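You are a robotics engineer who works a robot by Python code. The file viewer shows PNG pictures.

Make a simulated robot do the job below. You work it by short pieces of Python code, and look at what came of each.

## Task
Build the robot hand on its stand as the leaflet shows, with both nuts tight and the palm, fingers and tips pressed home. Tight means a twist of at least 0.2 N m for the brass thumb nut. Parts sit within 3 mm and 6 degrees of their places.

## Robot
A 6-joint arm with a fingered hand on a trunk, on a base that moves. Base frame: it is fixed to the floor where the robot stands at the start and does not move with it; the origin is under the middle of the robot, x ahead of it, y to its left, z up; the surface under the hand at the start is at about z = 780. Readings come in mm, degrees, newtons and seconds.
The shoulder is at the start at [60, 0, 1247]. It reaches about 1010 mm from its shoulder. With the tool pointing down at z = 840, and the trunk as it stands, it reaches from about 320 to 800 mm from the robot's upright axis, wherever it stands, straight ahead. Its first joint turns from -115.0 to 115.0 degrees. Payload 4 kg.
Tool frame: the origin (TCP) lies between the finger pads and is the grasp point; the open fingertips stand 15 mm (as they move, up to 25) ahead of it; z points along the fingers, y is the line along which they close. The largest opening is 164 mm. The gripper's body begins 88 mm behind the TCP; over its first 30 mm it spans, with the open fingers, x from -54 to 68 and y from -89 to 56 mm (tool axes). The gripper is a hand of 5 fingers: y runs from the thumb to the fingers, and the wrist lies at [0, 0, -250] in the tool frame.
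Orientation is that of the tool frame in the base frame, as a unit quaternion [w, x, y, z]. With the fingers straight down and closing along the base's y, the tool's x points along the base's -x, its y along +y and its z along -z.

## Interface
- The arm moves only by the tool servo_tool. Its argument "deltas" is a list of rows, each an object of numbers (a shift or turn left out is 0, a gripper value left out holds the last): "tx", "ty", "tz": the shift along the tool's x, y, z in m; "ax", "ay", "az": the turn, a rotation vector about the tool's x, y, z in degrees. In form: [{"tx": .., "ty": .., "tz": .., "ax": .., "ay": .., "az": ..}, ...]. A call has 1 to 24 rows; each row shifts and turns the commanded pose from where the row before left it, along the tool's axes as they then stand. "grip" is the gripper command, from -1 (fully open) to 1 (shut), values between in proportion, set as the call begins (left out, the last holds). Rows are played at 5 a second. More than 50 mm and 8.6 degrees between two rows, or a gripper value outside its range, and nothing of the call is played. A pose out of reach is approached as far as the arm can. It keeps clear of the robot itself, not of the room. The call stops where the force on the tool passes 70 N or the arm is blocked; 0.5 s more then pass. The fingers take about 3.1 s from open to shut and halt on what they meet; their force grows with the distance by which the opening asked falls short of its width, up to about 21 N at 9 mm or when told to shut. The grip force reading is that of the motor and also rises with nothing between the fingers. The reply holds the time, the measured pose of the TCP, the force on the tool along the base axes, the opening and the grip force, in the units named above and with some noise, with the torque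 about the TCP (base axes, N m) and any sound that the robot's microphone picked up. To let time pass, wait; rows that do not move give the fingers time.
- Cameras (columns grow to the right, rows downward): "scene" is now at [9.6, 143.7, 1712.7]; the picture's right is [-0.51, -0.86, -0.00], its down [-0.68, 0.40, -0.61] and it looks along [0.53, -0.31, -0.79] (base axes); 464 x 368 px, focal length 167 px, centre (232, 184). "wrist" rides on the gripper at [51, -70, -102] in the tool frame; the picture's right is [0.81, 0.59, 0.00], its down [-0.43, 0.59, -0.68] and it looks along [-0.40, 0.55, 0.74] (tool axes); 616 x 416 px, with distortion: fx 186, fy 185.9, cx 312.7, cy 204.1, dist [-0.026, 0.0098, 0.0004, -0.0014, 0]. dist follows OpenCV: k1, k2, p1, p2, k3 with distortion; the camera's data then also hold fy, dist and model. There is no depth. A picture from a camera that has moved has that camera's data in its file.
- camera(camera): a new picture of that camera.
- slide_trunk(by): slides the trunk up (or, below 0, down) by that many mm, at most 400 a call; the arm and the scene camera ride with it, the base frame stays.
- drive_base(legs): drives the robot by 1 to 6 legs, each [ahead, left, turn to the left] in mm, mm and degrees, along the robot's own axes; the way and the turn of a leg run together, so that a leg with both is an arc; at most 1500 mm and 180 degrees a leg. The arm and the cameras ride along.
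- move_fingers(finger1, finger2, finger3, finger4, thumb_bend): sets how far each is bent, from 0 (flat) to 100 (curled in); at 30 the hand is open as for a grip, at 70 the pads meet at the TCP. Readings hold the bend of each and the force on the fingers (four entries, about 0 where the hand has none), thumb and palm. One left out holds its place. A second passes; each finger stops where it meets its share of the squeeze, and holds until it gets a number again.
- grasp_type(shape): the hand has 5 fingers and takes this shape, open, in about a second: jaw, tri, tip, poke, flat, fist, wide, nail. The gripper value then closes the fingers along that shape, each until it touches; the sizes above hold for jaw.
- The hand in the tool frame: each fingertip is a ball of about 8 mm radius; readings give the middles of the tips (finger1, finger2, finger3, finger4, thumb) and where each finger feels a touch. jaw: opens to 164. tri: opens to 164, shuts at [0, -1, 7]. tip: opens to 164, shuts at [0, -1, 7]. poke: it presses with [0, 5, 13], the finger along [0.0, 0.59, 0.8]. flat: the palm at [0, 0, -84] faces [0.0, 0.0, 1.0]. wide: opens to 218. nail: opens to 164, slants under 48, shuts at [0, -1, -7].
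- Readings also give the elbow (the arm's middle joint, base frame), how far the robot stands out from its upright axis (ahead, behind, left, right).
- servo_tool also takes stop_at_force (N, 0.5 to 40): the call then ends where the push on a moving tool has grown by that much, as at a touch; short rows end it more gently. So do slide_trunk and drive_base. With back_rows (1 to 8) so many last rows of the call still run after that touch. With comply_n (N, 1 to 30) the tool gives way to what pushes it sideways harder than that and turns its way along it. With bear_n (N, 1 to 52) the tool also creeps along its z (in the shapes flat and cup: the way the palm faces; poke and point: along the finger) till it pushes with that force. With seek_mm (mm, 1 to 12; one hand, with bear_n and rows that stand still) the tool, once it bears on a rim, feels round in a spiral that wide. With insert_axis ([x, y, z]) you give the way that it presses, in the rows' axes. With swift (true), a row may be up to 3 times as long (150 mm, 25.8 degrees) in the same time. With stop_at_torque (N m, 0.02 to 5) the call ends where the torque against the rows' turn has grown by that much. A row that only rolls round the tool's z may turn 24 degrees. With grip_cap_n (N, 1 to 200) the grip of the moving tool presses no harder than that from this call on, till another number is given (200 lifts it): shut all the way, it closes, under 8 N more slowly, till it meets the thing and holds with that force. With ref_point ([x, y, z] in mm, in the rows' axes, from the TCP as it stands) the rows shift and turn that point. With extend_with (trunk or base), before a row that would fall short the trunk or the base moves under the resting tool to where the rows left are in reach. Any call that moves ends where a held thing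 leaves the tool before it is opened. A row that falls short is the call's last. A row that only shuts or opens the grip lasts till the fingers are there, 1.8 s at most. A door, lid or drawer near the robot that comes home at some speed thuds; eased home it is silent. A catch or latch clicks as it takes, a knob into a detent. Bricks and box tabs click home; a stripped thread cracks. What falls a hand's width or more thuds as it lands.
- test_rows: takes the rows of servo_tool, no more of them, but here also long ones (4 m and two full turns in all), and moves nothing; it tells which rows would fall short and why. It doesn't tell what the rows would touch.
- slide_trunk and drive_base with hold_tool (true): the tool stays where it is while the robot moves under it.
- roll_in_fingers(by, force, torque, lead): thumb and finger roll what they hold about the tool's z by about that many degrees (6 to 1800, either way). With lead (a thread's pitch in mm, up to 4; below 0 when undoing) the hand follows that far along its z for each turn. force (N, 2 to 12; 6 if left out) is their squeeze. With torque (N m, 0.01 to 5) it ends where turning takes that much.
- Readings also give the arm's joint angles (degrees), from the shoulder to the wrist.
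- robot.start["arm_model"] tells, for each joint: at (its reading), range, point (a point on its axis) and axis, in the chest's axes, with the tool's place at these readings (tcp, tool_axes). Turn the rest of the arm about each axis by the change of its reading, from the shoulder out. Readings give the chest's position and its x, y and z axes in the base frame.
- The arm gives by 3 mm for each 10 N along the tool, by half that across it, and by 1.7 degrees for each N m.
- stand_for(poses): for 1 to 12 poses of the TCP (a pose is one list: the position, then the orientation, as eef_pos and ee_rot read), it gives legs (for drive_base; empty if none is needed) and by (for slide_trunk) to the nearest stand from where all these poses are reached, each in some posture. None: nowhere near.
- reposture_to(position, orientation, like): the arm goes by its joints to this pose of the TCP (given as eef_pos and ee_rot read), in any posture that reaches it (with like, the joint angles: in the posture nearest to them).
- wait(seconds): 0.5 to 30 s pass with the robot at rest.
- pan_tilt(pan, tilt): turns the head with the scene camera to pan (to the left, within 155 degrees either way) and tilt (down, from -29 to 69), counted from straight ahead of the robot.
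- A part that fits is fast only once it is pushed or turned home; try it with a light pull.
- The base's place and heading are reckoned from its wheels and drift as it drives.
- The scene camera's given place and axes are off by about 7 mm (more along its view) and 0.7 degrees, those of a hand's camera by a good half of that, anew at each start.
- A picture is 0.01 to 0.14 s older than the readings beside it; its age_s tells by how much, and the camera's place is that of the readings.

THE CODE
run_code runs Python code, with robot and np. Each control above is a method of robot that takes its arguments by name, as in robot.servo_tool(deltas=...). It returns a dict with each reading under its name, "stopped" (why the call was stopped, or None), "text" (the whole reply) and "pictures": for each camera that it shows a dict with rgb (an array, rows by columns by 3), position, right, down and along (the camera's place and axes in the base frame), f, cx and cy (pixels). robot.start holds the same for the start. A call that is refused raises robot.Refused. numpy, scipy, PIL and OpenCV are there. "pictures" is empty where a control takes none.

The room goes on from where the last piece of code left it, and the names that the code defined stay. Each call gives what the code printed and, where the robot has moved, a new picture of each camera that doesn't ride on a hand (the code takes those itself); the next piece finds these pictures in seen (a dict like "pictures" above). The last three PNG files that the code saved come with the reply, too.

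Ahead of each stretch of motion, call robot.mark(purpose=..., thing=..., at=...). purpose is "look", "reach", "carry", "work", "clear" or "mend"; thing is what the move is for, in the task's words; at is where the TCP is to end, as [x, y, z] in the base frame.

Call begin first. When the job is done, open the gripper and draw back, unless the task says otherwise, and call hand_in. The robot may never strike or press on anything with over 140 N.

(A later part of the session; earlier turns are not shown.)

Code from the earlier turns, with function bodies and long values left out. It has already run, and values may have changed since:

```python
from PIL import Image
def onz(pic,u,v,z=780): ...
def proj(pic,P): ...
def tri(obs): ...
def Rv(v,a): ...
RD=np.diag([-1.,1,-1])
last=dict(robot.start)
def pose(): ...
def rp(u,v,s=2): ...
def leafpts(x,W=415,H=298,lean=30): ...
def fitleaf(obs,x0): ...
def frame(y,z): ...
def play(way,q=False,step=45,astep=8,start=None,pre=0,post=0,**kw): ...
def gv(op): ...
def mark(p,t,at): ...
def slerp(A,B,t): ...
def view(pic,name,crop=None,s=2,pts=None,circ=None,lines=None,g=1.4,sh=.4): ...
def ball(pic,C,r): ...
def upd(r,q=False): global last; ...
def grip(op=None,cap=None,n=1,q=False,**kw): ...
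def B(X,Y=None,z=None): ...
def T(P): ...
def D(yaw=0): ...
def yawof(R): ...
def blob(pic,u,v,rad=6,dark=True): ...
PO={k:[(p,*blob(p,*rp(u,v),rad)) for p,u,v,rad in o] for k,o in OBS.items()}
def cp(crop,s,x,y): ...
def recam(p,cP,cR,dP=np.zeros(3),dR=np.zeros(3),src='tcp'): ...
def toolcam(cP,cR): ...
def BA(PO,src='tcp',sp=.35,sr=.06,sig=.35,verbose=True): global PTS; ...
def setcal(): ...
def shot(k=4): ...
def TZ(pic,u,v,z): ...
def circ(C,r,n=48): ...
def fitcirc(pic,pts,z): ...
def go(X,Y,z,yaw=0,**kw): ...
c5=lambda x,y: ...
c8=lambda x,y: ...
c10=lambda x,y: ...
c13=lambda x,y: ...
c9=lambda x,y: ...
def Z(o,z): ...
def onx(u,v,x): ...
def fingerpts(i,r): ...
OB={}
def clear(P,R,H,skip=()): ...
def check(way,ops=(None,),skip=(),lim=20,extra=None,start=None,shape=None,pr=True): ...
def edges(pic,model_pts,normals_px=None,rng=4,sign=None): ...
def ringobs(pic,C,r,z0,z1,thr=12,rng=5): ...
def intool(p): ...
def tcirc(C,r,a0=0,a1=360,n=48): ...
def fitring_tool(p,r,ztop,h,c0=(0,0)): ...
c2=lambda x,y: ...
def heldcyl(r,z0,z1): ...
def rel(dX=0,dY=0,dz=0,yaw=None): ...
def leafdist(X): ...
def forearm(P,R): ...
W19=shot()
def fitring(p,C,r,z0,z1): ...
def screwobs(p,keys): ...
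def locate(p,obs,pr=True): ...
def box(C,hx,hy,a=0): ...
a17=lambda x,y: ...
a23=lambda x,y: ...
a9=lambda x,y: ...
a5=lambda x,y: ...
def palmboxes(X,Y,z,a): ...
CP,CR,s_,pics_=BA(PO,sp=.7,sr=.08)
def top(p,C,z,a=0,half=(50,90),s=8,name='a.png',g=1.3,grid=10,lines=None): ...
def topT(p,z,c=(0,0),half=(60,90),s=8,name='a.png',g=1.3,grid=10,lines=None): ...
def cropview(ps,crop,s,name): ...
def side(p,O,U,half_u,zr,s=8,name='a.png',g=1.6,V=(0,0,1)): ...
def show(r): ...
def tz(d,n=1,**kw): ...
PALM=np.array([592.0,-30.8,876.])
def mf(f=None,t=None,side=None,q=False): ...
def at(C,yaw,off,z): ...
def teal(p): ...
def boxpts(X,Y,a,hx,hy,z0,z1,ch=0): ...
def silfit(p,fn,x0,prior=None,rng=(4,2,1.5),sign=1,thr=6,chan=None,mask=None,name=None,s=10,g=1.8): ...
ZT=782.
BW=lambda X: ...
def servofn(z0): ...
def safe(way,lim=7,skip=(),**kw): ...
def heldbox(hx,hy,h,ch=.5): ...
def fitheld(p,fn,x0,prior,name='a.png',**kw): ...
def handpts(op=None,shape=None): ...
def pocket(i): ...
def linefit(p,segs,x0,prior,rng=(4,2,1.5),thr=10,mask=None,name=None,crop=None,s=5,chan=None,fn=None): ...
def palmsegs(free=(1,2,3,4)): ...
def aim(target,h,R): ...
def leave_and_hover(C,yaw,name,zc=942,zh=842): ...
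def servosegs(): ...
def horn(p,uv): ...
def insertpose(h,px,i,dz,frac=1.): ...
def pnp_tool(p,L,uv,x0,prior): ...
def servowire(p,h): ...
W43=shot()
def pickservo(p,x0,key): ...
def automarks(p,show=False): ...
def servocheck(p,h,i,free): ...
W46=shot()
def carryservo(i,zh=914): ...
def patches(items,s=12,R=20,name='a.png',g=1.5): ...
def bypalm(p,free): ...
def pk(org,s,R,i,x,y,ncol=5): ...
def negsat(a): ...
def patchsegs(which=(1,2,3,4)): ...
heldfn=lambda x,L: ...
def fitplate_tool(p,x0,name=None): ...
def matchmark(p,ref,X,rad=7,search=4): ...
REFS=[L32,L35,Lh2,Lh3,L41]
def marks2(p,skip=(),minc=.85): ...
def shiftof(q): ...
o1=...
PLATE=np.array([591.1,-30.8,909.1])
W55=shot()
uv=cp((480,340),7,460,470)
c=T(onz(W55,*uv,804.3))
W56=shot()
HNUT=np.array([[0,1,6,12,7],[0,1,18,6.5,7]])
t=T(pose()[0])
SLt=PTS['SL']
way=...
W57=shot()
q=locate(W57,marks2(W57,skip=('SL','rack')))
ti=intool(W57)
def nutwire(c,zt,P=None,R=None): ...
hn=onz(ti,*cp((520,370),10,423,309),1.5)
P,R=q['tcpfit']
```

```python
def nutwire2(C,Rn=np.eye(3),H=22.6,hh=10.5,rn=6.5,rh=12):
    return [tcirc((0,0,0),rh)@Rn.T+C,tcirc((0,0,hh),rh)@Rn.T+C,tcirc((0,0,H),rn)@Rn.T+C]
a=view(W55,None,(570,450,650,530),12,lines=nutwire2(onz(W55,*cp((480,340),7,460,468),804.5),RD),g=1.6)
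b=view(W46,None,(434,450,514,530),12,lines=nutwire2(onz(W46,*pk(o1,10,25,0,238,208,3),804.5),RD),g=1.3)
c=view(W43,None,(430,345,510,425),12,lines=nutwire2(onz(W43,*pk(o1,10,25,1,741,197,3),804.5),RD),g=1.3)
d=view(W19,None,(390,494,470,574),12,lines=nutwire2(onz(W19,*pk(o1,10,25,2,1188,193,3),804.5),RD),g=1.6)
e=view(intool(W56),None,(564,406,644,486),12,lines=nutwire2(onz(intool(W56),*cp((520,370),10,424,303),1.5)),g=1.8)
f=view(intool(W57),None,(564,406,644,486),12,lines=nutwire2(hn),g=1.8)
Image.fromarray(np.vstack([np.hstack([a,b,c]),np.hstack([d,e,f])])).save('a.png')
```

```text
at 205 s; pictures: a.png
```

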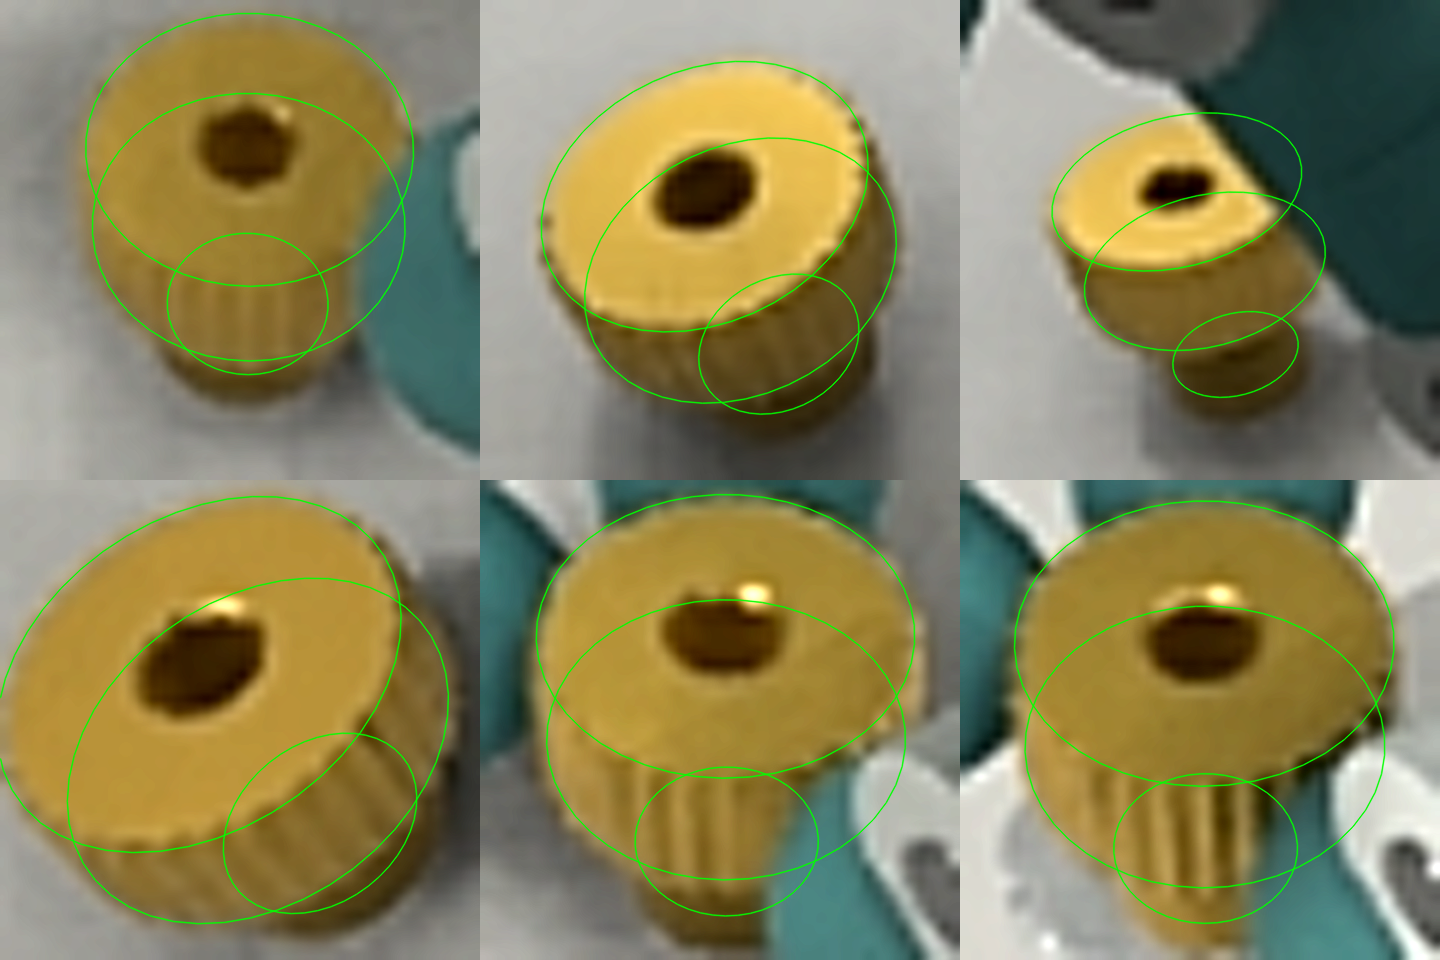

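```python
play([(*rel(0,-1.4,-3,0),1.7),(*rel(0,-1.4,-14,0),1.5)],stop_at_force=2.5)
W58=shot();q=locate(W58,marks2(W58,skip=('SL','rack')))
hn=np.array([.45,.95,.5]);P,R=q['tcpfit'];print('nut foot',T(P+R@(hn+[0,0,24])),'stud',SLt)
view(q,'a.png',(550,390,670,520),12,lines=nutwire2(P+R@hn,R,24,11.3,7.2,12.2)+[circ(SLt-[0,0,10.3],2.8)]);None
```

```text
t 206.3 stop stopped in row 6: the force on the tool changed by as much as was aske T [592.2  34.6 944.1] yaw 0.2 tilt [0.2 0.1] F [-1.7 -0.4 -0.8] M [0.01, 0.06, -0.04] op 20.3 ff [0.0, 4.1, 2.9, 0.0, 6.5, 0.0]
sFR 0.95; nut2 0.98; LBL 0.97; 
fit T [591.66, 35.31, 944.56] shift [-0.6  0.7  0.5] rot [-0.03, -0.04, -0.12] res [ 0.2 -0.1 -0.2  0.2 -0.  -0.1]
nut foot [592.7  35.8 920.1] stud [592.8  35.9 919.4]
at 206 s; pictures: scene, a.png
```

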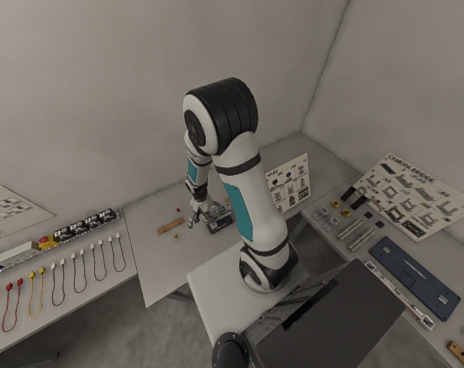

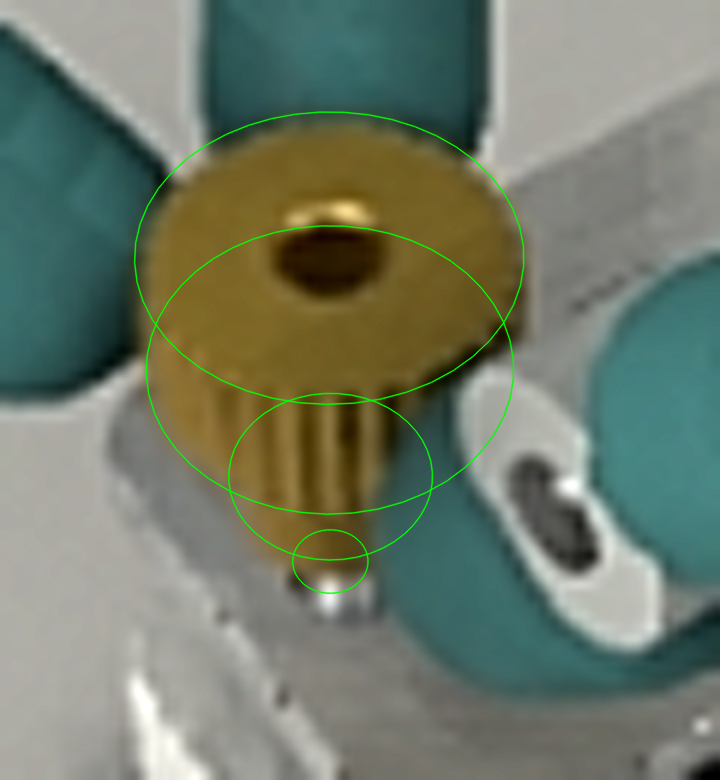

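```python
mark('work','brass thumb nut',B(592,35,934))
r=upd(robot.servo_tool(deltas=[{'tx':0.}]*2+[{'az':15.}]*6,bear_n=3,ref_point=[.45,.95,0],stop_at_torque=.15));print(r['text'])
W59=shot();view(W59,'a.png');view(W59,'b.png',(520,370,700,540),8);None
```

```text
t 208.3 stop  T [591.3  35.7 938.3] yaw -90.2 tilt [0.  0.4] F [-3.   1.  -0.5] M [-0.03, 0.05, 0.03] op 20.4 ff [0.0, 5.8, 5.9, 0.1, 8.8, 0.1]
time: 208.3
eef_pos: [551.0, -217.5, 938.3]
ee_rot: [-0.003, 0.976, -0.218, 0.001]
ft_force: [-2.3, 2.2, -0.5]
torque: [0.0, 0.06, 0.03]
opening: 20.4
gripper_force: 9.9
shape: tip
bend: [27.0, 65.0, 65.0, 27.0, 65.0]
finger forces: [0.0, 5.8, 5.9, 0.1, 8.8, 0.1]
fingertips: [[88.3, -29.0, 5.0], [10.2, 15.8, 5.8], [-11.3, 14.5, 5.0], [-88.5, -28.7, 5.2], [0.2, -18.1, 6.7]]
touch: [-, [6.5, 9.8, 6.4], [-7.8, 9.8, 6.2], -, [-0.4, -12.2, 5.7]]
joint angles: [-8.0, 24.8, 0.0, 133.5, 1.3, 21.6, 96.9]
elbow: [373.0, -165.5, 1551.0]
joints allow a turn about the tool's z of: [70.0, -270.0]
trunk travel left (down, up): [-775.0, 215.0]
robot x, y, heading: [140.5, -86.2, -24.8]
stands out: [527.0, 352.0, 319.0, 308.0]
chest position: [142.1, -87.6, 1246.6]
chest axes: [[0.9067, -0.4218, -0.0007], [0.4218, 0.9067, -0.0011], [0.0011, 0.0007, 1.0]]
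head pan, tilt: [-30.7, 52.3]
at 208 s; pictures: scene, a.png, b.png
```

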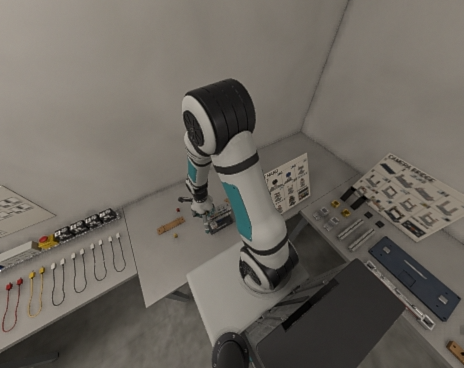

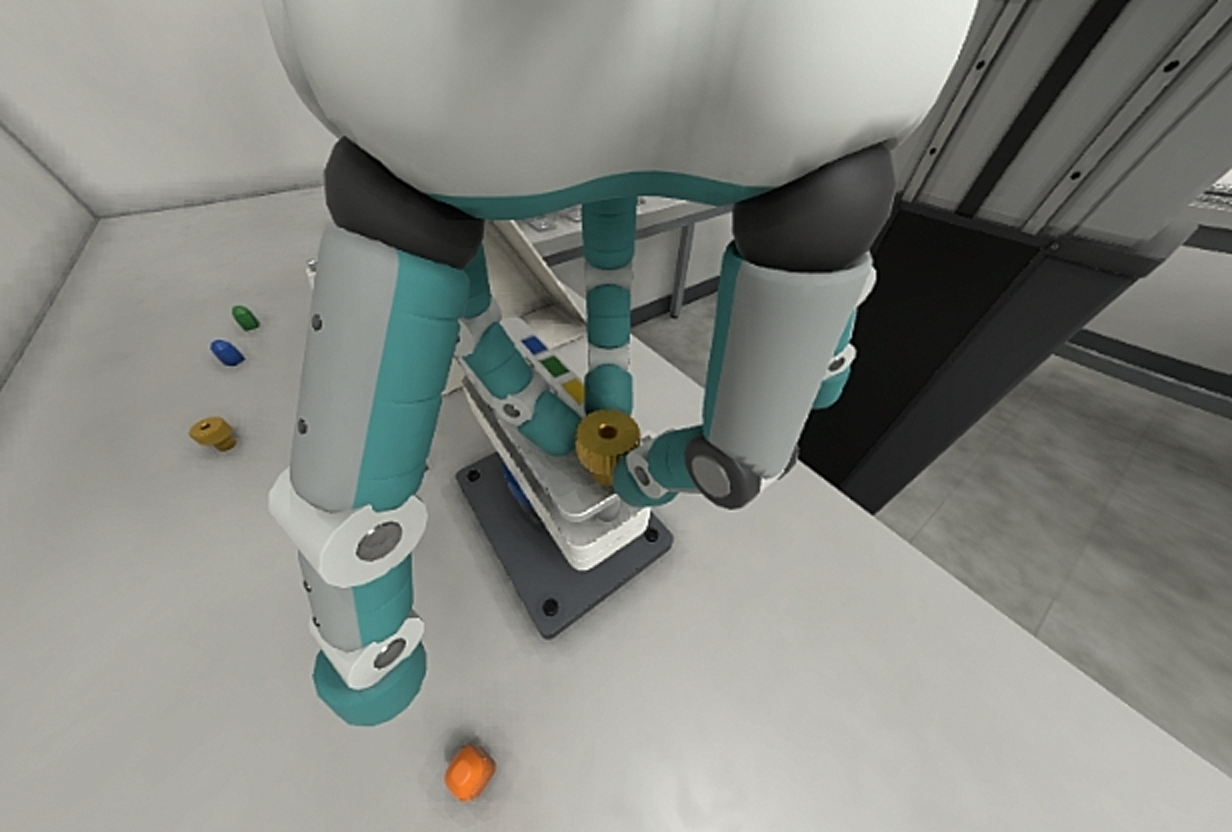

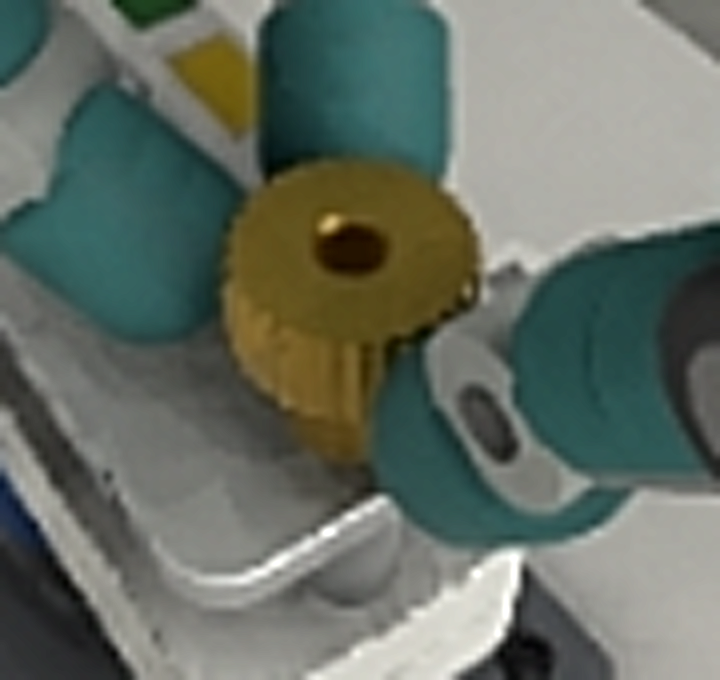

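```python
PTS_old=dict(PTS);CP_old,CR_old=CP.copy(),CR.copy()
PO2={k:list(v) for k,v in PO.items()}
for k,(u,v,r_) in dict(sBR=(473,475,4.5),sBL=(550,607,6),sFL=(651,535,4.5)).items(): PO2[k].append((W59,*blob(W59,*rp(u,v),r_)))
PO2['nut2'].append((W59,*rp(206,426)))
for k,(u,v,r_) in dict(sFR=(776,528,5),sFL=(653,635,6)).items(): PO2[k].append((W57,*blob(W57,*rp(u,v),r_)))
PO2['nut2'].append((W57,*rp(700,304)))
cp2,cr2,s_,pics_=BA(PO2,sp=.7,sr=.08);PTS_new=dict(PTS);PTS=dict(PTS_old)
i=[k for k,p in enumerate(pics_) if p is W59][0];d=s_.x[6+6*i:12+6*i];print(T(W59['tcp'][0]+d[:3]),T(d[:3]),T(d[3:]).round(2).tolist())
q=locate(W59,{k:PO2[k][-1][1:] if PO2[k][-1][0] is W59 else PO2[k][-2][1:] for k in('sBR','sBL','sFL','nut2')})
uv=cp((520,370),8,351,245);print('nut in tool',onz(intool(W59),*uv,.5),onz(intool(W59),*uv,-.5))
print('nut top by triangulating with the stud axis',[(z,T(onz(q,*uv,z))[:2]) for z in(936,937,938,939)])
```

```text
tcp cost 53.9 n 172 dP [2.46, -4.72, -3.41] [0.46, 0.57, 0.74] dR [-0.17, 0.37, -0.21] [0.09, 0.07, 0.06]
{'sBR': [633.3, -92.5, 792.1], 'sFR': [549.5, -93.2, 791.8], 'sBL': [632.7, 31.7, 792.4], 'sFL': [548.7, 31.0, 792.2], 'rack': [681.7, -140.2, 786.6], 'nut2': [806.6, -268.0, 805.4], 'studR': [831.7, -105.1, 848.7], 'TR': [564.6, -688.3, 1044.5], 'TL': [589.4, -270.3, 1045.5], 'blueR': [789.0, -338.3, 795.2], 'blackC': [908.8, 134.6, 798.0], 'pBL': [597.4, -21.5, 860.7], 'pFR': [583.1, -38.9, 861.7], 'pFL': [584.1, -22.0, 860.5], 'studL2': [956.8, 32.5, 849.2], 'studR2': [847.0, -39.8, 848.7], 'holeR': [707.4, 153.7, 803.5], 'LBL': [428.1, -223.1, 782.9]}
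[591.8  35.7 938.5] [ 0.5 -0.1  0.2] [-0.0, -0.01, 0.06]
fit T [592.67, 35.55, 938.82] shift [ 1.4 -0.2  0.5] rot [0.03, 0.02, 0.12] res [ 0.1 -0.  -0.  -0.2  0.   0.4  0.  -0.1]
nut in tool [-0.5  0.4  0.5] [-0.  -0.3 -0.5]
nut top by triangulating with the stud axis [(936, array([590.9,  33.5])), (937, array([591.5,  34.2])), (938, array([592.,  35.])), (939, array([592.5,  35.7]))]
at 208 s; pictures: none, as the robot has not moved
```

```python
sh=np.mean([PTS_new[k]-PTS_old[k] for k in('sBL','sBR','sFR','pBL','pFR')],0);print(sh)
PO=PO2;CP,CR=cp2,cr2;PTS={k:(PTS_new[k] if k in PTS_new else v+sh) for k,v in PTS_old.items()}
REFS=[dict(r_,position=r_['position']+B(sh)) for r_ in REFS];PALM=PALM+sh;PLATE=PLATE+sh;SLt=PTS['SL'];ZT+=.4;setcal()
r=upd(robot.roll_in_fingers(by=1800,lead=1.0,torque=.25,force=7));print(r['text'])
W60=shot();view(W60,'b.png',(520,370,700,540),8);None
```

```text
[-0.5  0.3  0.3]
t 278.6 stop  T [591.   36.5 935. ] yaw -140.6 tilt [-0.1 -0.6] F [-0.6 -0.4  0.3] M [0.05, 0.02, 0.01] op 30.6 ff [0.0, 0.0, 0.0, 0.0, 0.1, 0.0]
  >> ['fingers rolled: 1130.0', 'strokes: 7']
time: 278.6
eef_pos: [551.0, -216.7, 935.0]
ee_rot: [0.005, 0.79, -0.613, 0.0]
ft_force: [-0.7, -0.1, 0.3]
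mean force: [0.21, -0.69, -0.27]
torque: [0.05, 0.0, 0.01]
opening: 30.6
gripper_force: 0.1
shape: tip
bend: [0.0, 63.0, 63.0, 0.0, 62.0]
finger forces: [0.0, 0.0, 0.0, 0.0, 0.1, 0.0]
fingertips: [[112.0, -36.3, -10.6], [12.2, 17.9, 5.2], [-13.4, 18.1, 5.7], [-112.7, -36.5, -10.9], [0.4, -23.2, 5.5]]
joint angles: [-8.7, 25.5, 0.0, 133.3, -1.3, 21.2, 150.6]
elbow: [374.8, -166.3, 1545.8]
trunk travel left (down, up): [-775.0, 215.0]
robot x, y, heading: [140.6, -86.2, -24.9]
stands out: [544.0, 352.0, 319.0, 308.0]
chest position: [142.6, -87.8, 1246.6]
chest axes: [[0.9067, -0.4218, -0.0012], [0.4218, 0.9067, -0.0011], [0.0015, 0.0005, 1.0]]
head pan, tilt: [-30.7, 52.3]
fingers rolled: 1130.0
strokes: 7
at 279 s; pictures: scene, b.png
```

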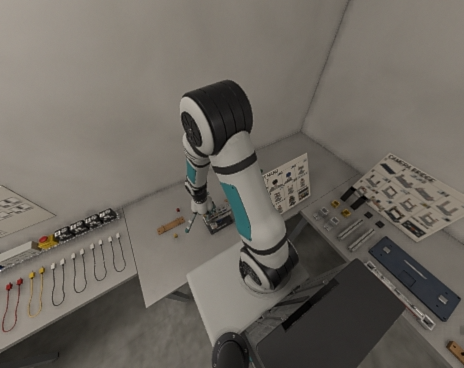

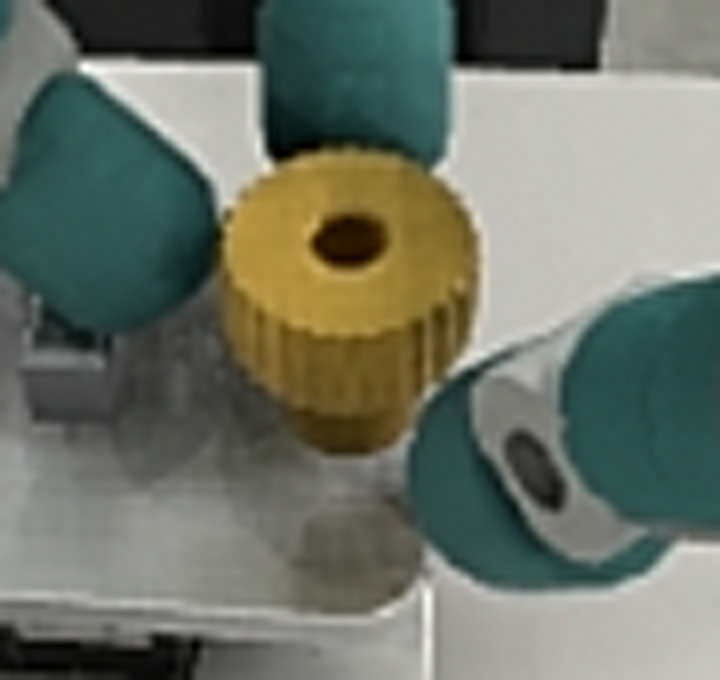

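```python
print([k for k in r]);view(W60,'a.png')
o=automarks(W60);print(list(o));q=locate(W60,o)
uv=cp((520,370),8,350,240)
print([(z,T(onz(q,*uv,z))[:2]) for z in(933,934,935,936,937)],SLt)
a=[view(q,None,(560,395,660,500),10,lines=nutwire2(B(SLt[0],SLt[1],z),RD,24,11.3,7.2,12.2),g=1.6) for z in(933.4,936)]
Image.fromarray(np.hstack(a)).save('b.png')
```

```text
['stopped', 'text', 'time', 'eef_pos', 'ee_rot', 'ft_force', 'mean force', 'torque', 'opening', 'gripper_force', 'shape', 'bend', 'finger forces', 'fingertips', 'joint angles', 'elbow', 'trunk travel left (down, up)', 'robot x, y, heading', 'stands out', 'chest position', 'chest axes', 'head pan, tilt', 'fingers rolled', 'strokes', 'pictures']
['sBL', 'sBR']
fit T [591.76, 36.13, 934.95] shift [ 0.8 -0.3 -0.1] rot [-0.02, -0.01, -0.04] res [ 0.  -0.2  0.   0.1]
[(933, array([589.4,  36. ])), (934, array([590.3,  36.1])), (935, array([591.2,  36.2])), (936, array([592.1,  36.2])), (937, array([593. ,  36.3]))] [592.3  36.2 919.7]
at 279 s; pictures: a.png, b.png
```

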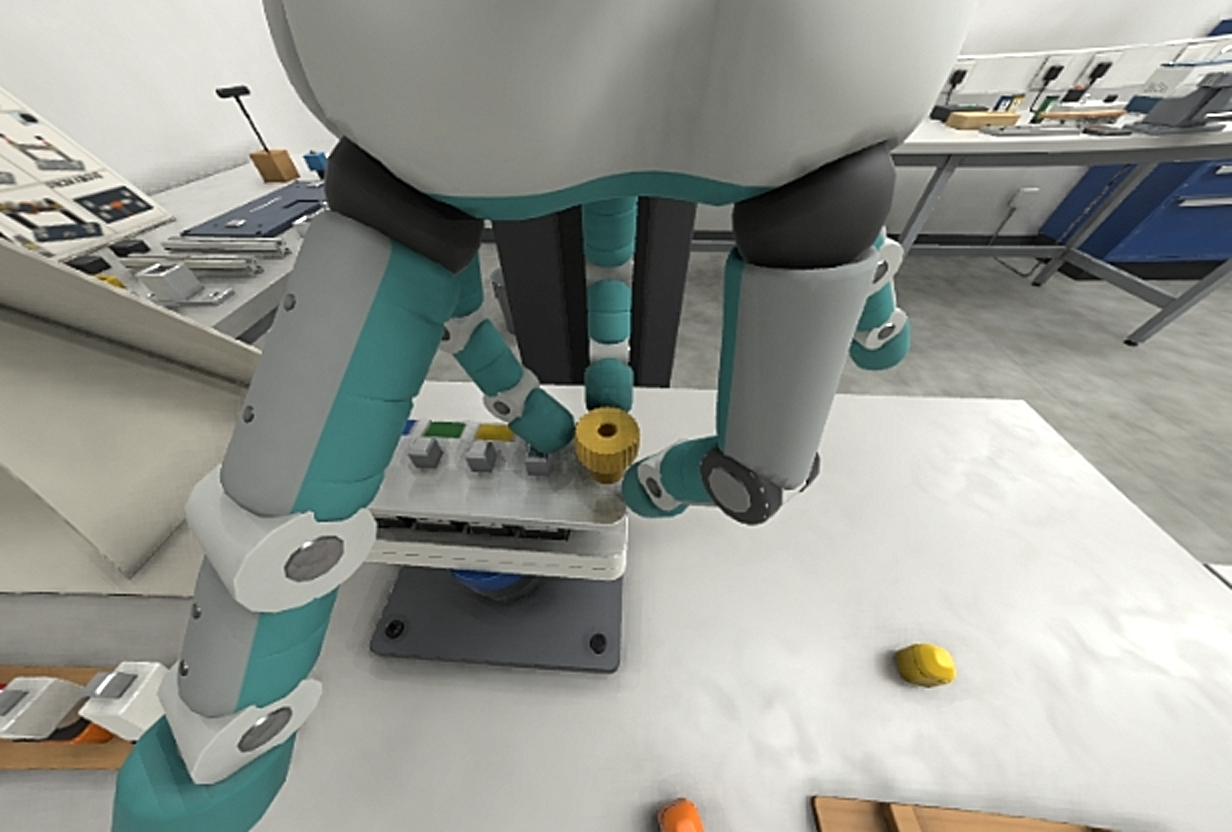

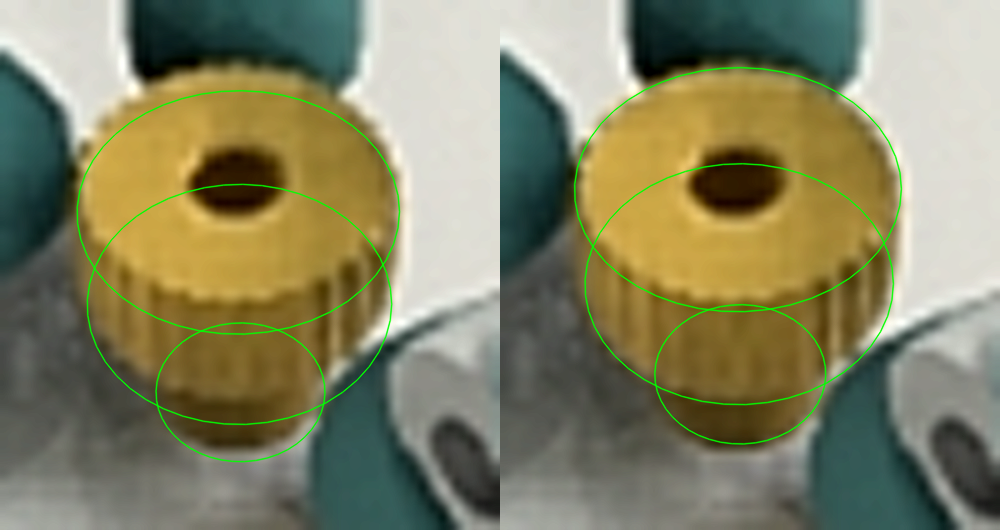

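```python
import inspect
print(pose())
print({k:v for k,v in last.items() if k not in ('pictures','text')})
print(last['text'])
p=shot(); view(p,'a.png')
```

```text
(array([ 551. , -216.7,  935. ]), array([[ 0.2, -1. , -0. ],
       [-1. , -0.2, -0. ],
       [ 0. ,  0. , -1. ]]))
{'stopped': None, 'time': 278.6, 'eef_pos': [551.0, -216.7, 935.0], 'ee_rot': [0.005, 0.79, -0.613, 0.0], 'ft_force': [-0.7, -0.1, 0.3], 'torque': [0.05, 0.0, 0.01], 'opening': 30.6, 'gripper_force': 0.1, 'shape': 'tip', 'bend': [0.0, 63.0, 63.0, 0.0, 62.0], 'finger forces': [0.0, 0.0, 0.0, 0.0, 0.1, 0.0], 'fingertips': [[112.0, -36.3, -10.6], [12.2, 17.9, 5.2], [-13.4, 18.1, 5.7], [-112.7, -36.5, -10.9], [0.4, -23.2, 5.5]], 'joint angles': [-8.7, 25.5, 0.0, 133.3, -1.3, 21.2, 150.6], 'elbow': [374.8, -166.3, 1545.8], 'trunk travel left (down, up)': [-775.0, 215.0], 'robot x, y, heading': [140.6, -86.2, -24.9], 'stands out': [544.0, 352.0, 319.0, 308.0], 'chest position': [142.6, -87.8, 1246.6], 'chest axes': [[0.9067, -0.4218, -0.0012], [0.4218, 0.9067, -0.0011], [0.0015, 0.0005, 1.0]], 'head pan, tilt': [-30.7, 52.3], 'arm_model': {'at': [57.83, 15.51, 0.0, 109.99, -0.01, 54.5, -147.82], 'range': [[-112.0, 112.0], [-18.0, 155.0], [0.0, 0.0], [2.0, 147.0], [-164.0, 164.0], [-81.0, 81.0], [-172.0, 172.0]], 'point': [[59.4, 0.6, -99.6], [59.3, 0.7, 0.4], [74.4, -23.2, 102.4], [129.4, -110.8, 330.0], [197.5, -219.1, 286.6], [316.8, -408.6, 127.2], [316.8, -408.6, 57.2]], 'axis': [[0.0005, -0.0005, -1.0], [0.8464, 0.5325, 0.0002], [0.0, 0.0, 0.0], [0.8464, 0.5325, 0.0002], [0.4338, -0.6894, -0.5801], [0.8464, 0.5326, 0.0], [0.0004, -0.0006, -1.0]], 'slides': [False, False, False, False, False, False, False], 'tcp': [316.9, -408.7, -122.8], 'tool_axes': [[-1.0, 0.0, -0.0004], [0.0, 1.0, -0.0006],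 [0.0004, -0.0006, -1.0]]}, "joints allow a turn about the tool's z of": [70.0, -270.0], 'out of reach, approached as far as the arm can': 'row 8 (row 8: joint 3 at its end (1 is at the shoulder); short by 47.0 mm and 3.0 degrees)', 'mean force': [0.21, -0.69, -0.27], 'stopped in row 14': "the force on the tool changed by as much as was asked; the commanded pose now lies on the row's line, as far along as the tool got", 'stopped in row 4': "the force on the tool changed by as much as was asked; the commanded pose now lies on the row's line, as far along as the tool got", 'the tool went since the first touch': [-1.4, 1.0, -27.1], 'stopped in row 2': 'it sank and bears again, or is held from two sides; the commanded pose is now the measured one', 'heard': 'snap', 'stopped in row 9': "the force on the tool changed by as much as was asked; the commanded pose now lies on the row's line, as far along as the tool got", 'stopped in row 8': "the force on the tool changed by as much as was asked; the commanded pose now lies on the row's line, as far along as the tool got", 'stopped in row 7': "the force on the tool changed by as much as was asked; the commanded pose now lies on the row's line, as far along as the tool got", 'stopped in row 5': "the force on the tool changed by as much as was asked; the commanded pose now lies on the row's line, as far along as the tool got", 'stopped in row 6': "the force on the tool changed by as much as was asked; the commanded pose now lies on the row's line, as far along as the tool got", 'fingers rolled': 1130.0, 'strokes': 7}
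time: 278.6
eef_pos: [551.0, -216.7, 935.0]
ee_rot: [0.005, 0.79, -0.613, 0.0]
ft_force: [-0.7, -0.1, 0.3]
mean force: [0.21, -0.69, -0.27]
torque: [0.05, 0.0, 0.01]
opening: 30.6
gripper_force: 0.1
shape: tip
bend: [0.0, 63.0, 63.0, 0.0, 62.0]
finger forces: [0.0, 0.0, 0.0, 0.0, 0.1, 0.0]
fingertips: [[112.0, -36.3, -10.6], [12.2, 17.9, 5.2], [-13.4, 18.1, 5.7], [-112.7, -36.5, -10.9], [0.4, -23.2, 5.5]]
joint angles: [-8.7, 25.5, 0.0, 133.3, -1.3, 21.2, 150.6]
elbow: [374.8, -166.3, 1545.8]
trunk travel left (down, up): [-775.0, 215.0]
robot x, y, heading: [140.6, -86.2, -24.9]
stands out: [544.0, 352.0, 319.0, 308.0]
chest position: [142.6, -87.8, 1246.6]
chest axes: [[0.9067, -0.4218, -0.0012], [0.4218, 0.9067, -0.0011], [0.0015, 0.0005, 1.0]]
head pan, tilt: [-30.7, 52.3]
fingers rolled: 1130.0
strokes: 7
at 279 s; pictures: a.png
```

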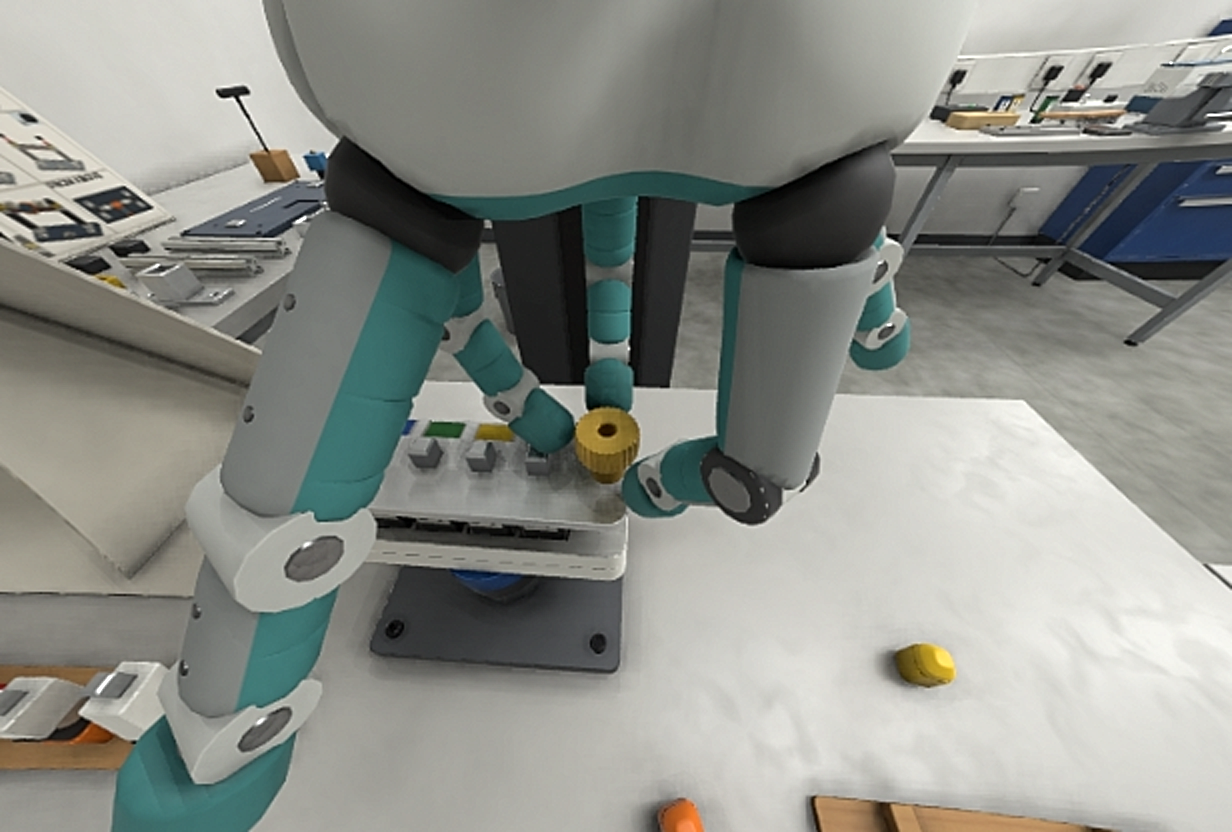

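```python
mark('work','left brass nut',B(591,36.5,932))
r=robot.roll_in_fingers(by=1800,lead=1.0,torque=.3,force=8)
upd(r); print(r['text'])
P,R=pose(); print(T(P),yawof(R))
p=shot(); view(p,'a.png')
```

```text
t 334.8 stop it turns too hard, or the strokes slip, at about 0.21 N m T [591.8  36.  933.8] yaw -131.0 tilt [-1.3 -0.7] F [-0.1 -0.   0. ] M [0.02, -0.01, 0.0] op 33.9 ff [0.0, 0.0, 0.0, 0.0, 0.0, 0.0]
  >> ['fingers rolled: 320.0', 'strokes: 6']
time: 334.8
eef_pos: [551.6, -217.5, 933.8]
ee_rot: [0.008, 0.839, -0.545, -0.01]
ft_force: [-0.1, 0.0, 0.0]
mean force: [0.06, -0.2, -0.03]
torque: [0.01, -0.02, 0.0]
opening: 33.9
gripper_force: 0.0
shape: tip
bend: [0.0, 62.0, 62.0, 0.0, 62.0]
finger forces: [0.0, 0.0, 0.0, 0.0, 0.0, 0.0]
fingertips: [[110.7, -36.4, -9.2], [14.0, 20.2, 6.7], [-14.1, 18.6, 6.3], [-110.6, -36.3, -8.9], [0.2, -24.1, 5.9]]
joint angles: [-8.6, 26.1, 0.0, 132.2, -1.1, 23.1, 140.8]
elbow: [382.1, -166.0, 1547.3]
trunk travel left (down, up): [-775.0, 215.0]
robot x, y, heading: [140.6, -86.2, -24.8]
stands out: [548.0, 352.0, 319.0, 308.0]
chest position: [142.7, -87.8, 1246.6]
chest axes: [[0.9067, -0.4218, -0.0012], [0.4218, 0.9067, -0.0011], [0.0015, 0.0005, 1.0]]
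head pan, tilt: [-30.7, 52.3]
fingers rolled: 320.0
strokes: 6
stopped: it turns too hard, or the strokes slip, at about 0.21 N m
[591.8  36.  933.8] -131.0085169236569
at 335 s; pictures: scene, a.png
```

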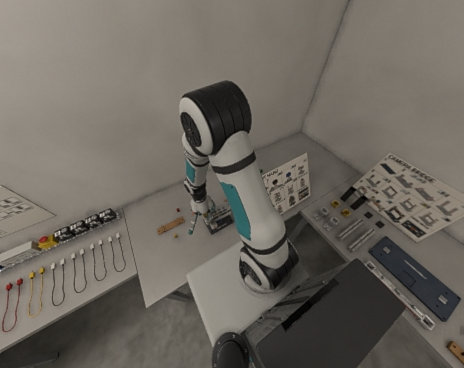

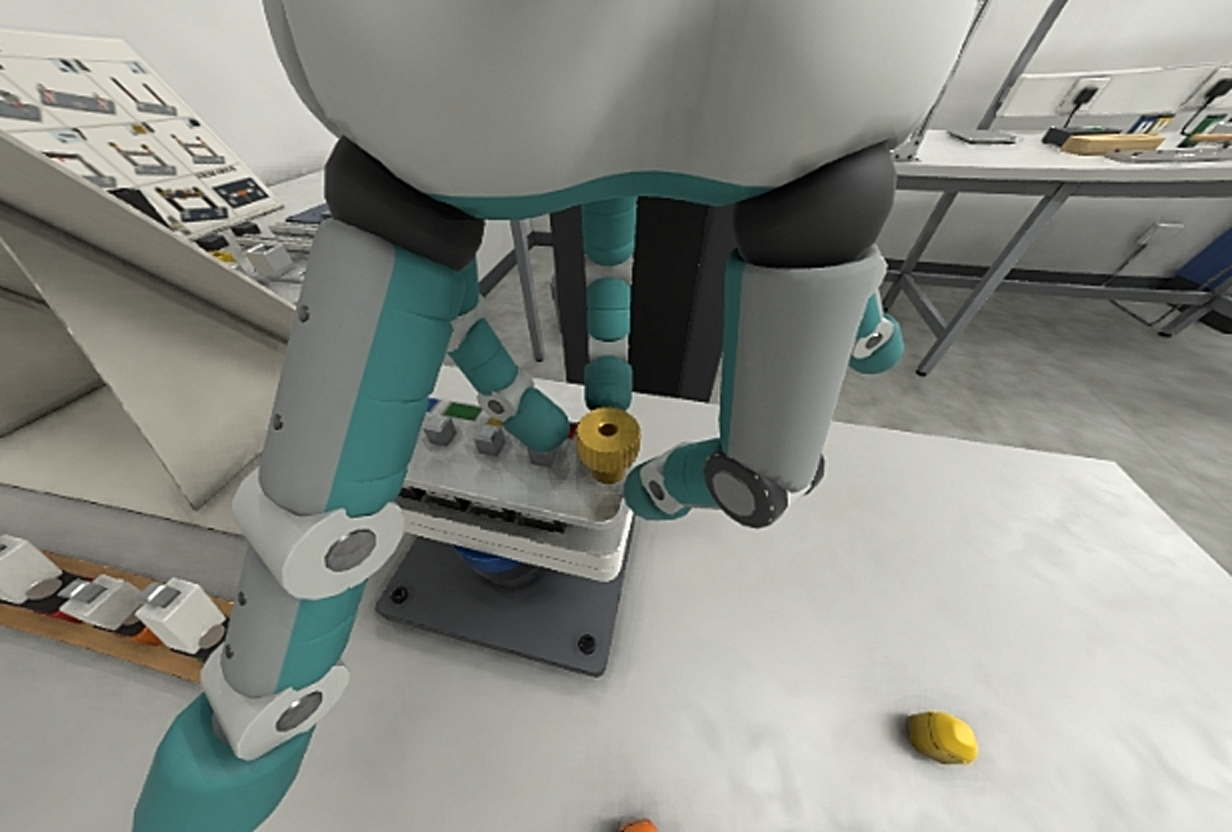

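```python
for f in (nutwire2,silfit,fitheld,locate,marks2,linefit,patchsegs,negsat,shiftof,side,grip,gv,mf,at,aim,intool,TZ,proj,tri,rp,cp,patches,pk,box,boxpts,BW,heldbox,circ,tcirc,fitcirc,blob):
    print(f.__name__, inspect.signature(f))
p=shot(6)
view(p,'a.png',crop=(500,340,720,560),s=10)
print(p.keys())
print(PTS)
print(OB)
```

```text
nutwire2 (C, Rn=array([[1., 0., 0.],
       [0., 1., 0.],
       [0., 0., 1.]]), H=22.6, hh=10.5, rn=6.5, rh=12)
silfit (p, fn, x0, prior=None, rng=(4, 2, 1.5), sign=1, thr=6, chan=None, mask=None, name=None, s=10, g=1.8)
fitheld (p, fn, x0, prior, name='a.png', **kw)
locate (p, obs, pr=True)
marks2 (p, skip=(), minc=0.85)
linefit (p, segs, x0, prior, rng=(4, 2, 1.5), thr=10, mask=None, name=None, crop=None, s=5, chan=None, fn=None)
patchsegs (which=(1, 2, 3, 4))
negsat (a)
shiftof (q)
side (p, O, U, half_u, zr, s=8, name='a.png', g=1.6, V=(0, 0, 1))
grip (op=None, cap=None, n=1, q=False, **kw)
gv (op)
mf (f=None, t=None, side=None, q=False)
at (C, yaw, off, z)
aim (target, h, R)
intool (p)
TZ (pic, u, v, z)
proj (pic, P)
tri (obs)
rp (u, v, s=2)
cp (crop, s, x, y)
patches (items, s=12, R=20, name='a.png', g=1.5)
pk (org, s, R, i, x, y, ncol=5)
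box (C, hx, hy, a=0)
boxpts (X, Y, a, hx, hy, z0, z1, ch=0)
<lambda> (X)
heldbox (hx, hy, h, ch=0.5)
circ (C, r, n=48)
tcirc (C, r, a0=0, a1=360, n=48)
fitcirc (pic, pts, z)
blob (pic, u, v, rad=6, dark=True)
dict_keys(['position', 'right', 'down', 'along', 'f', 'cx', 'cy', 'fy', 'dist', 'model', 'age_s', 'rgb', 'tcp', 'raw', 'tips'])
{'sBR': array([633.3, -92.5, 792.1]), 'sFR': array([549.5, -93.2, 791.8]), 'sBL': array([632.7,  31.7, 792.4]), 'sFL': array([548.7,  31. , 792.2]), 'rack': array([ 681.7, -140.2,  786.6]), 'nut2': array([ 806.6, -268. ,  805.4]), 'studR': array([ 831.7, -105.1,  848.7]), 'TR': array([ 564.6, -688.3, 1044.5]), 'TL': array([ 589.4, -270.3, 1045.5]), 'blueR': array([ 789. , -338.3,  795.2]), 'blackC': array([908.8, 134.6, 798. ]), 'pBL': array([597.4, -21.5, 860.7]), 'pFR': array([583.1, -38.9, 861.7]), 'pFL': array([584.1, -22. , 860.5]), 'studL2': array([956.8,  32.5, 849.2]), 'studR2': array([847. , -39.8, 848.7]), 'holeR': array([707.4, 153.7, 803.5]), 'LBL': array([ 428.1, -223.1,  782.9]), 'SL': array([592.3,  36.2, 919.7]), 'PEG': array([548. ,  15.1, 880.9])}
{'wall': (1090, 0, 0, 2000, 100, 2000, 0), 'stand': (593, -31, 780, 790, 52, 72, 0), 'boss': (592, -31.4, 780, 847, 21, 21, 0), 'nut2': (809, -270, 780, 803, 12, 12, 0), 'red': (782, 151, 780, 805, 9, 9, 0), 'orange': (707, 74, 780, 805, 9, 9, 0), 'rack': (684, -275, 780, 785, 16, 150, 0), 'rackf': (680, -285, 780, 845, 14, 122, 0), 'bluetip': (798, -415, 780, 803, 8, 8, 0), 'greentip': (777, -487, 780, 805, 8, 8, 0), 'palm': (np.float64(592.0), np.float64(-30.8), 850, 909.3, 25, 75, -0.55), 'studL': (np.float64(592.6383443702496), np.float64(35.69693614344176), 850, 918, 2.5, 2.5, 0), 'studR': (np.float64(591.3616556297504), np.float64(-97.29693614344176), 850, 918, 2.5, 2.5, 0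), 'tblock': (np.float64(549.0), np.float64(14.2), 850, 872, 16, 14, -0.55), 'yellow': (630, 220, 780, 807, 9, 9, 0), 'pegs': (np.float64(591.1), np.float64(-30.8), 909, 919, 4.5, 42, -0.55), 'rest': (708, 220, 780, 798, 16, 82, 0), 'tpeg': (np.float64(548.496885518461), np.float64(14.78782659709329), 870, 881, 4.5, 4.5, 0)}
at 335 s; pictures: a.png
```

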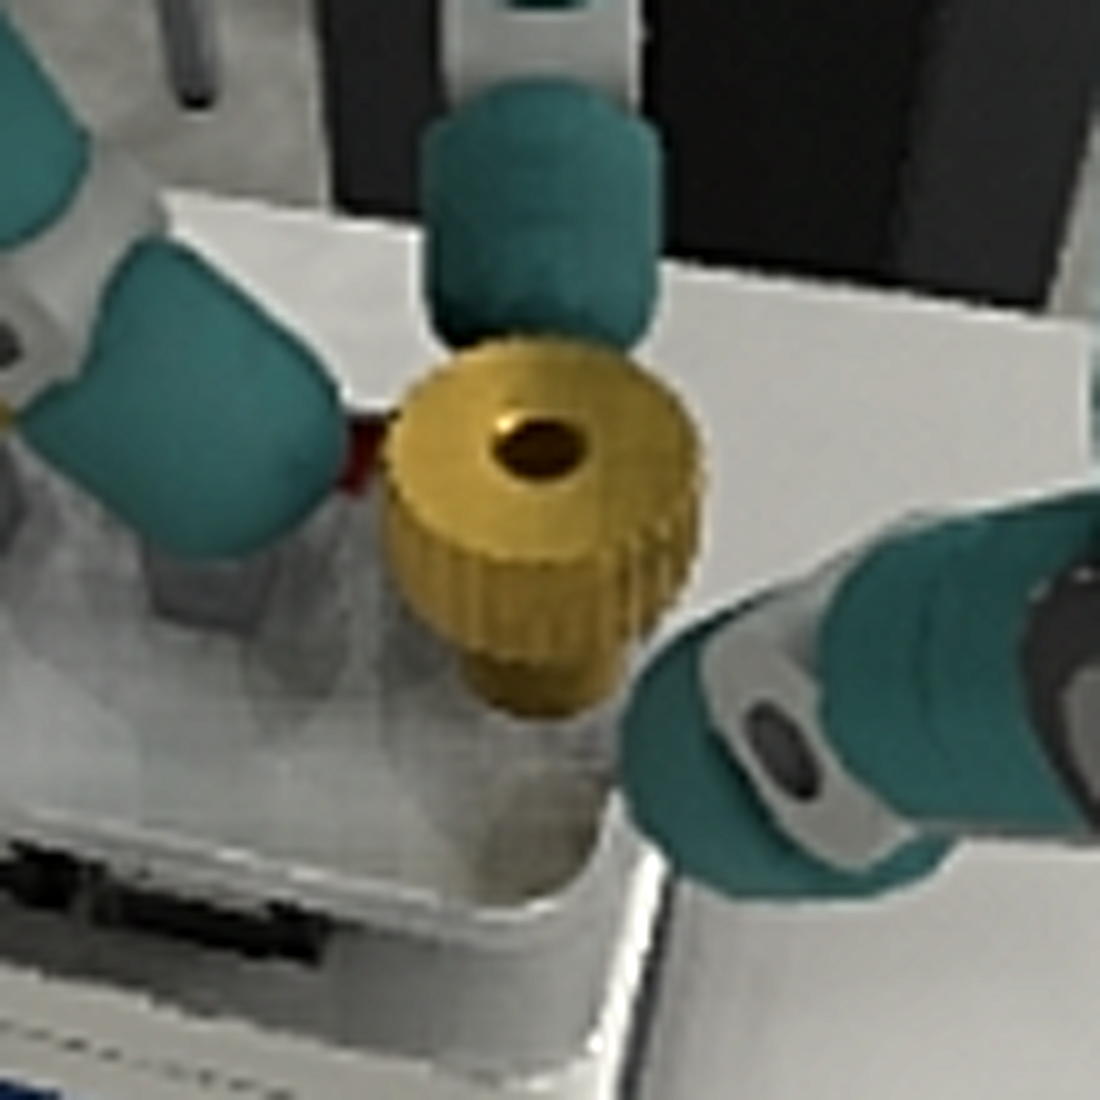

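```python
mark('work','left brass nut',B(591.5,36.2,933.8))
r=robot.servo_tool(deltas=[{}]*6,grip=1,grip_cap_n=200); upd(r)
print(r['finger forces'],r['fingertips'],r['gripper_force'],r['torque'])
r=robot.servo_tool(deltas=[{'az':2}]*8,stop_at_torque=0.3); upd(r)
print(r['text'])
```

```text
t 337.7 stop  T [591.4  35.9 933.3] yaw -130.9 tilt [-1.3 -0.7] F [ 1.2 -2.   1. ] M [-0.01, -0.06, -0.02] op 22.1 ff [0.0, 12.7, 10.8, 0.0, 16.8, 0.0]
[0.0, 12.7, 10.8, 0.0, 16.8, 0.0] [[89.0, -29.3, 2.8], [9.5, 14.3, 5.7], [-11.1, 15.2, 6.9], [-95.5, -31.0, 3.0], [0.1, -17.3, 4.8]] 20.8 [-0.03, -0.05, -0.02]
t 339.7 stop  T [592.   35.9 933.3] yaw -146.5 tilt [-1.3 -0.5] F [-1.1 -2.5  0.1] M [0.02, 0.02, 0.18] op 22.5 ff [0.1, 11.6, 11.5, 0.0, 15.5, 0.0]
time: 339.7
eef_pos: [551.7, -217.7, 933.3]
ee_rot: [0.007, 0.758, -0.653, -0.01]
ft_force: [-2.0, -1.8, 0.1]
torque: [0.03, 0.01, 0.18]
opening: 22.5
gripper_force: 20.5
shape: tip
bend: [27.0, 66.0, 65.0, 21.0, 65.0]
finger forces: [0.1, 11.6, 11.5, 0.0, 15.5, 0.0]
fingertips: [[89.3, -28.1, 4.6], [12.1, 12.9, 5.8], [-8.7, 16.0, 5.9], [-95.5, -31.0, 3.0], [0.2, -15.7, 5.2]]
touch: [-, [7.5, 8.8, 6.3], [-6.0, 11.4, 6.1], -, [0.2, -11.7, 4.9]]
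joint angles: [-8.5, 26.2, 0.0, 132.1, -0.8, 23.1, 155.8]
elbow: [377.8, -165.5, 1545.9]
joints allow a turn about the tool's z of: [10.0, -330.0]
trunk travel left (down, up): [-775.0, 215.0]
robot x, y, heading: [140.6, -86.3, -24.9]
stands out: [547.0, 352.0, 319.0, 308.0]
chest position: [142.7, -88.2, 1246.6]
chest axes: [[0.9066, -0.4219, -0.0013], [0.4219, 0.9066, -0.0008], [0.0016, 0.0002, 1.0]]
head pan, tilt: [-30.7, 52.3]
at 340 s; pictures: scene
```

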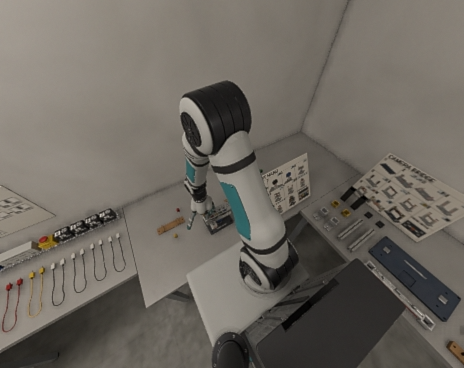

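```python
r=robot.servo_tool(deltas=[{'az':2}]*5+[{}]*2,stop_at_torque=0.14); upd(r)
print(r['torque'],r['fingertips'],r['finger forces'],r['joint angles'])
print([l for l in r['text'].split('\n') if 'touch' in l or 'mean' in l or 'allow' in l])
p=shot(6)
view(p,'a.png',crop=(500,340,720,560),s=8)
```

```text
t 342.8 stop  T [593.6  35.6 933.7] yaw -156.3 tilt [-1.2 -0.8] F [ 0.7 -6.9  0.4] M [-0.03, -0.03, 0.26] op 22.5 ff [0.1, 11.0, 13.9, 0.0, 17.5, 0.0]
[-0.04, -0.01, 0.26] [[89.3, -28.1, 4.6], [10.2, 14.2, 5.9], [-8.9, 16.0, 6.0], [-95.5, -31.0, 3.0], [-0.4, -16.5, 5.3]] [0.1, 11.0, 13.9, 0.0, 17.5, 0.0] [-8.7, 26.1, 0.0, 132.4, -1.6, 22.8, 166.4]
['mean force: [-1.46, -6.6, 0.13]', 'touch: [-, [6.3, 9.9, 6.0], [-6.9, 11.0, 6.2], -, [0.4, -11.6, 6.2]]', "joints allow a turn about the tool's z of: [0.0, -340.0]"]
at 343 s; pictures: scene, a.png
```

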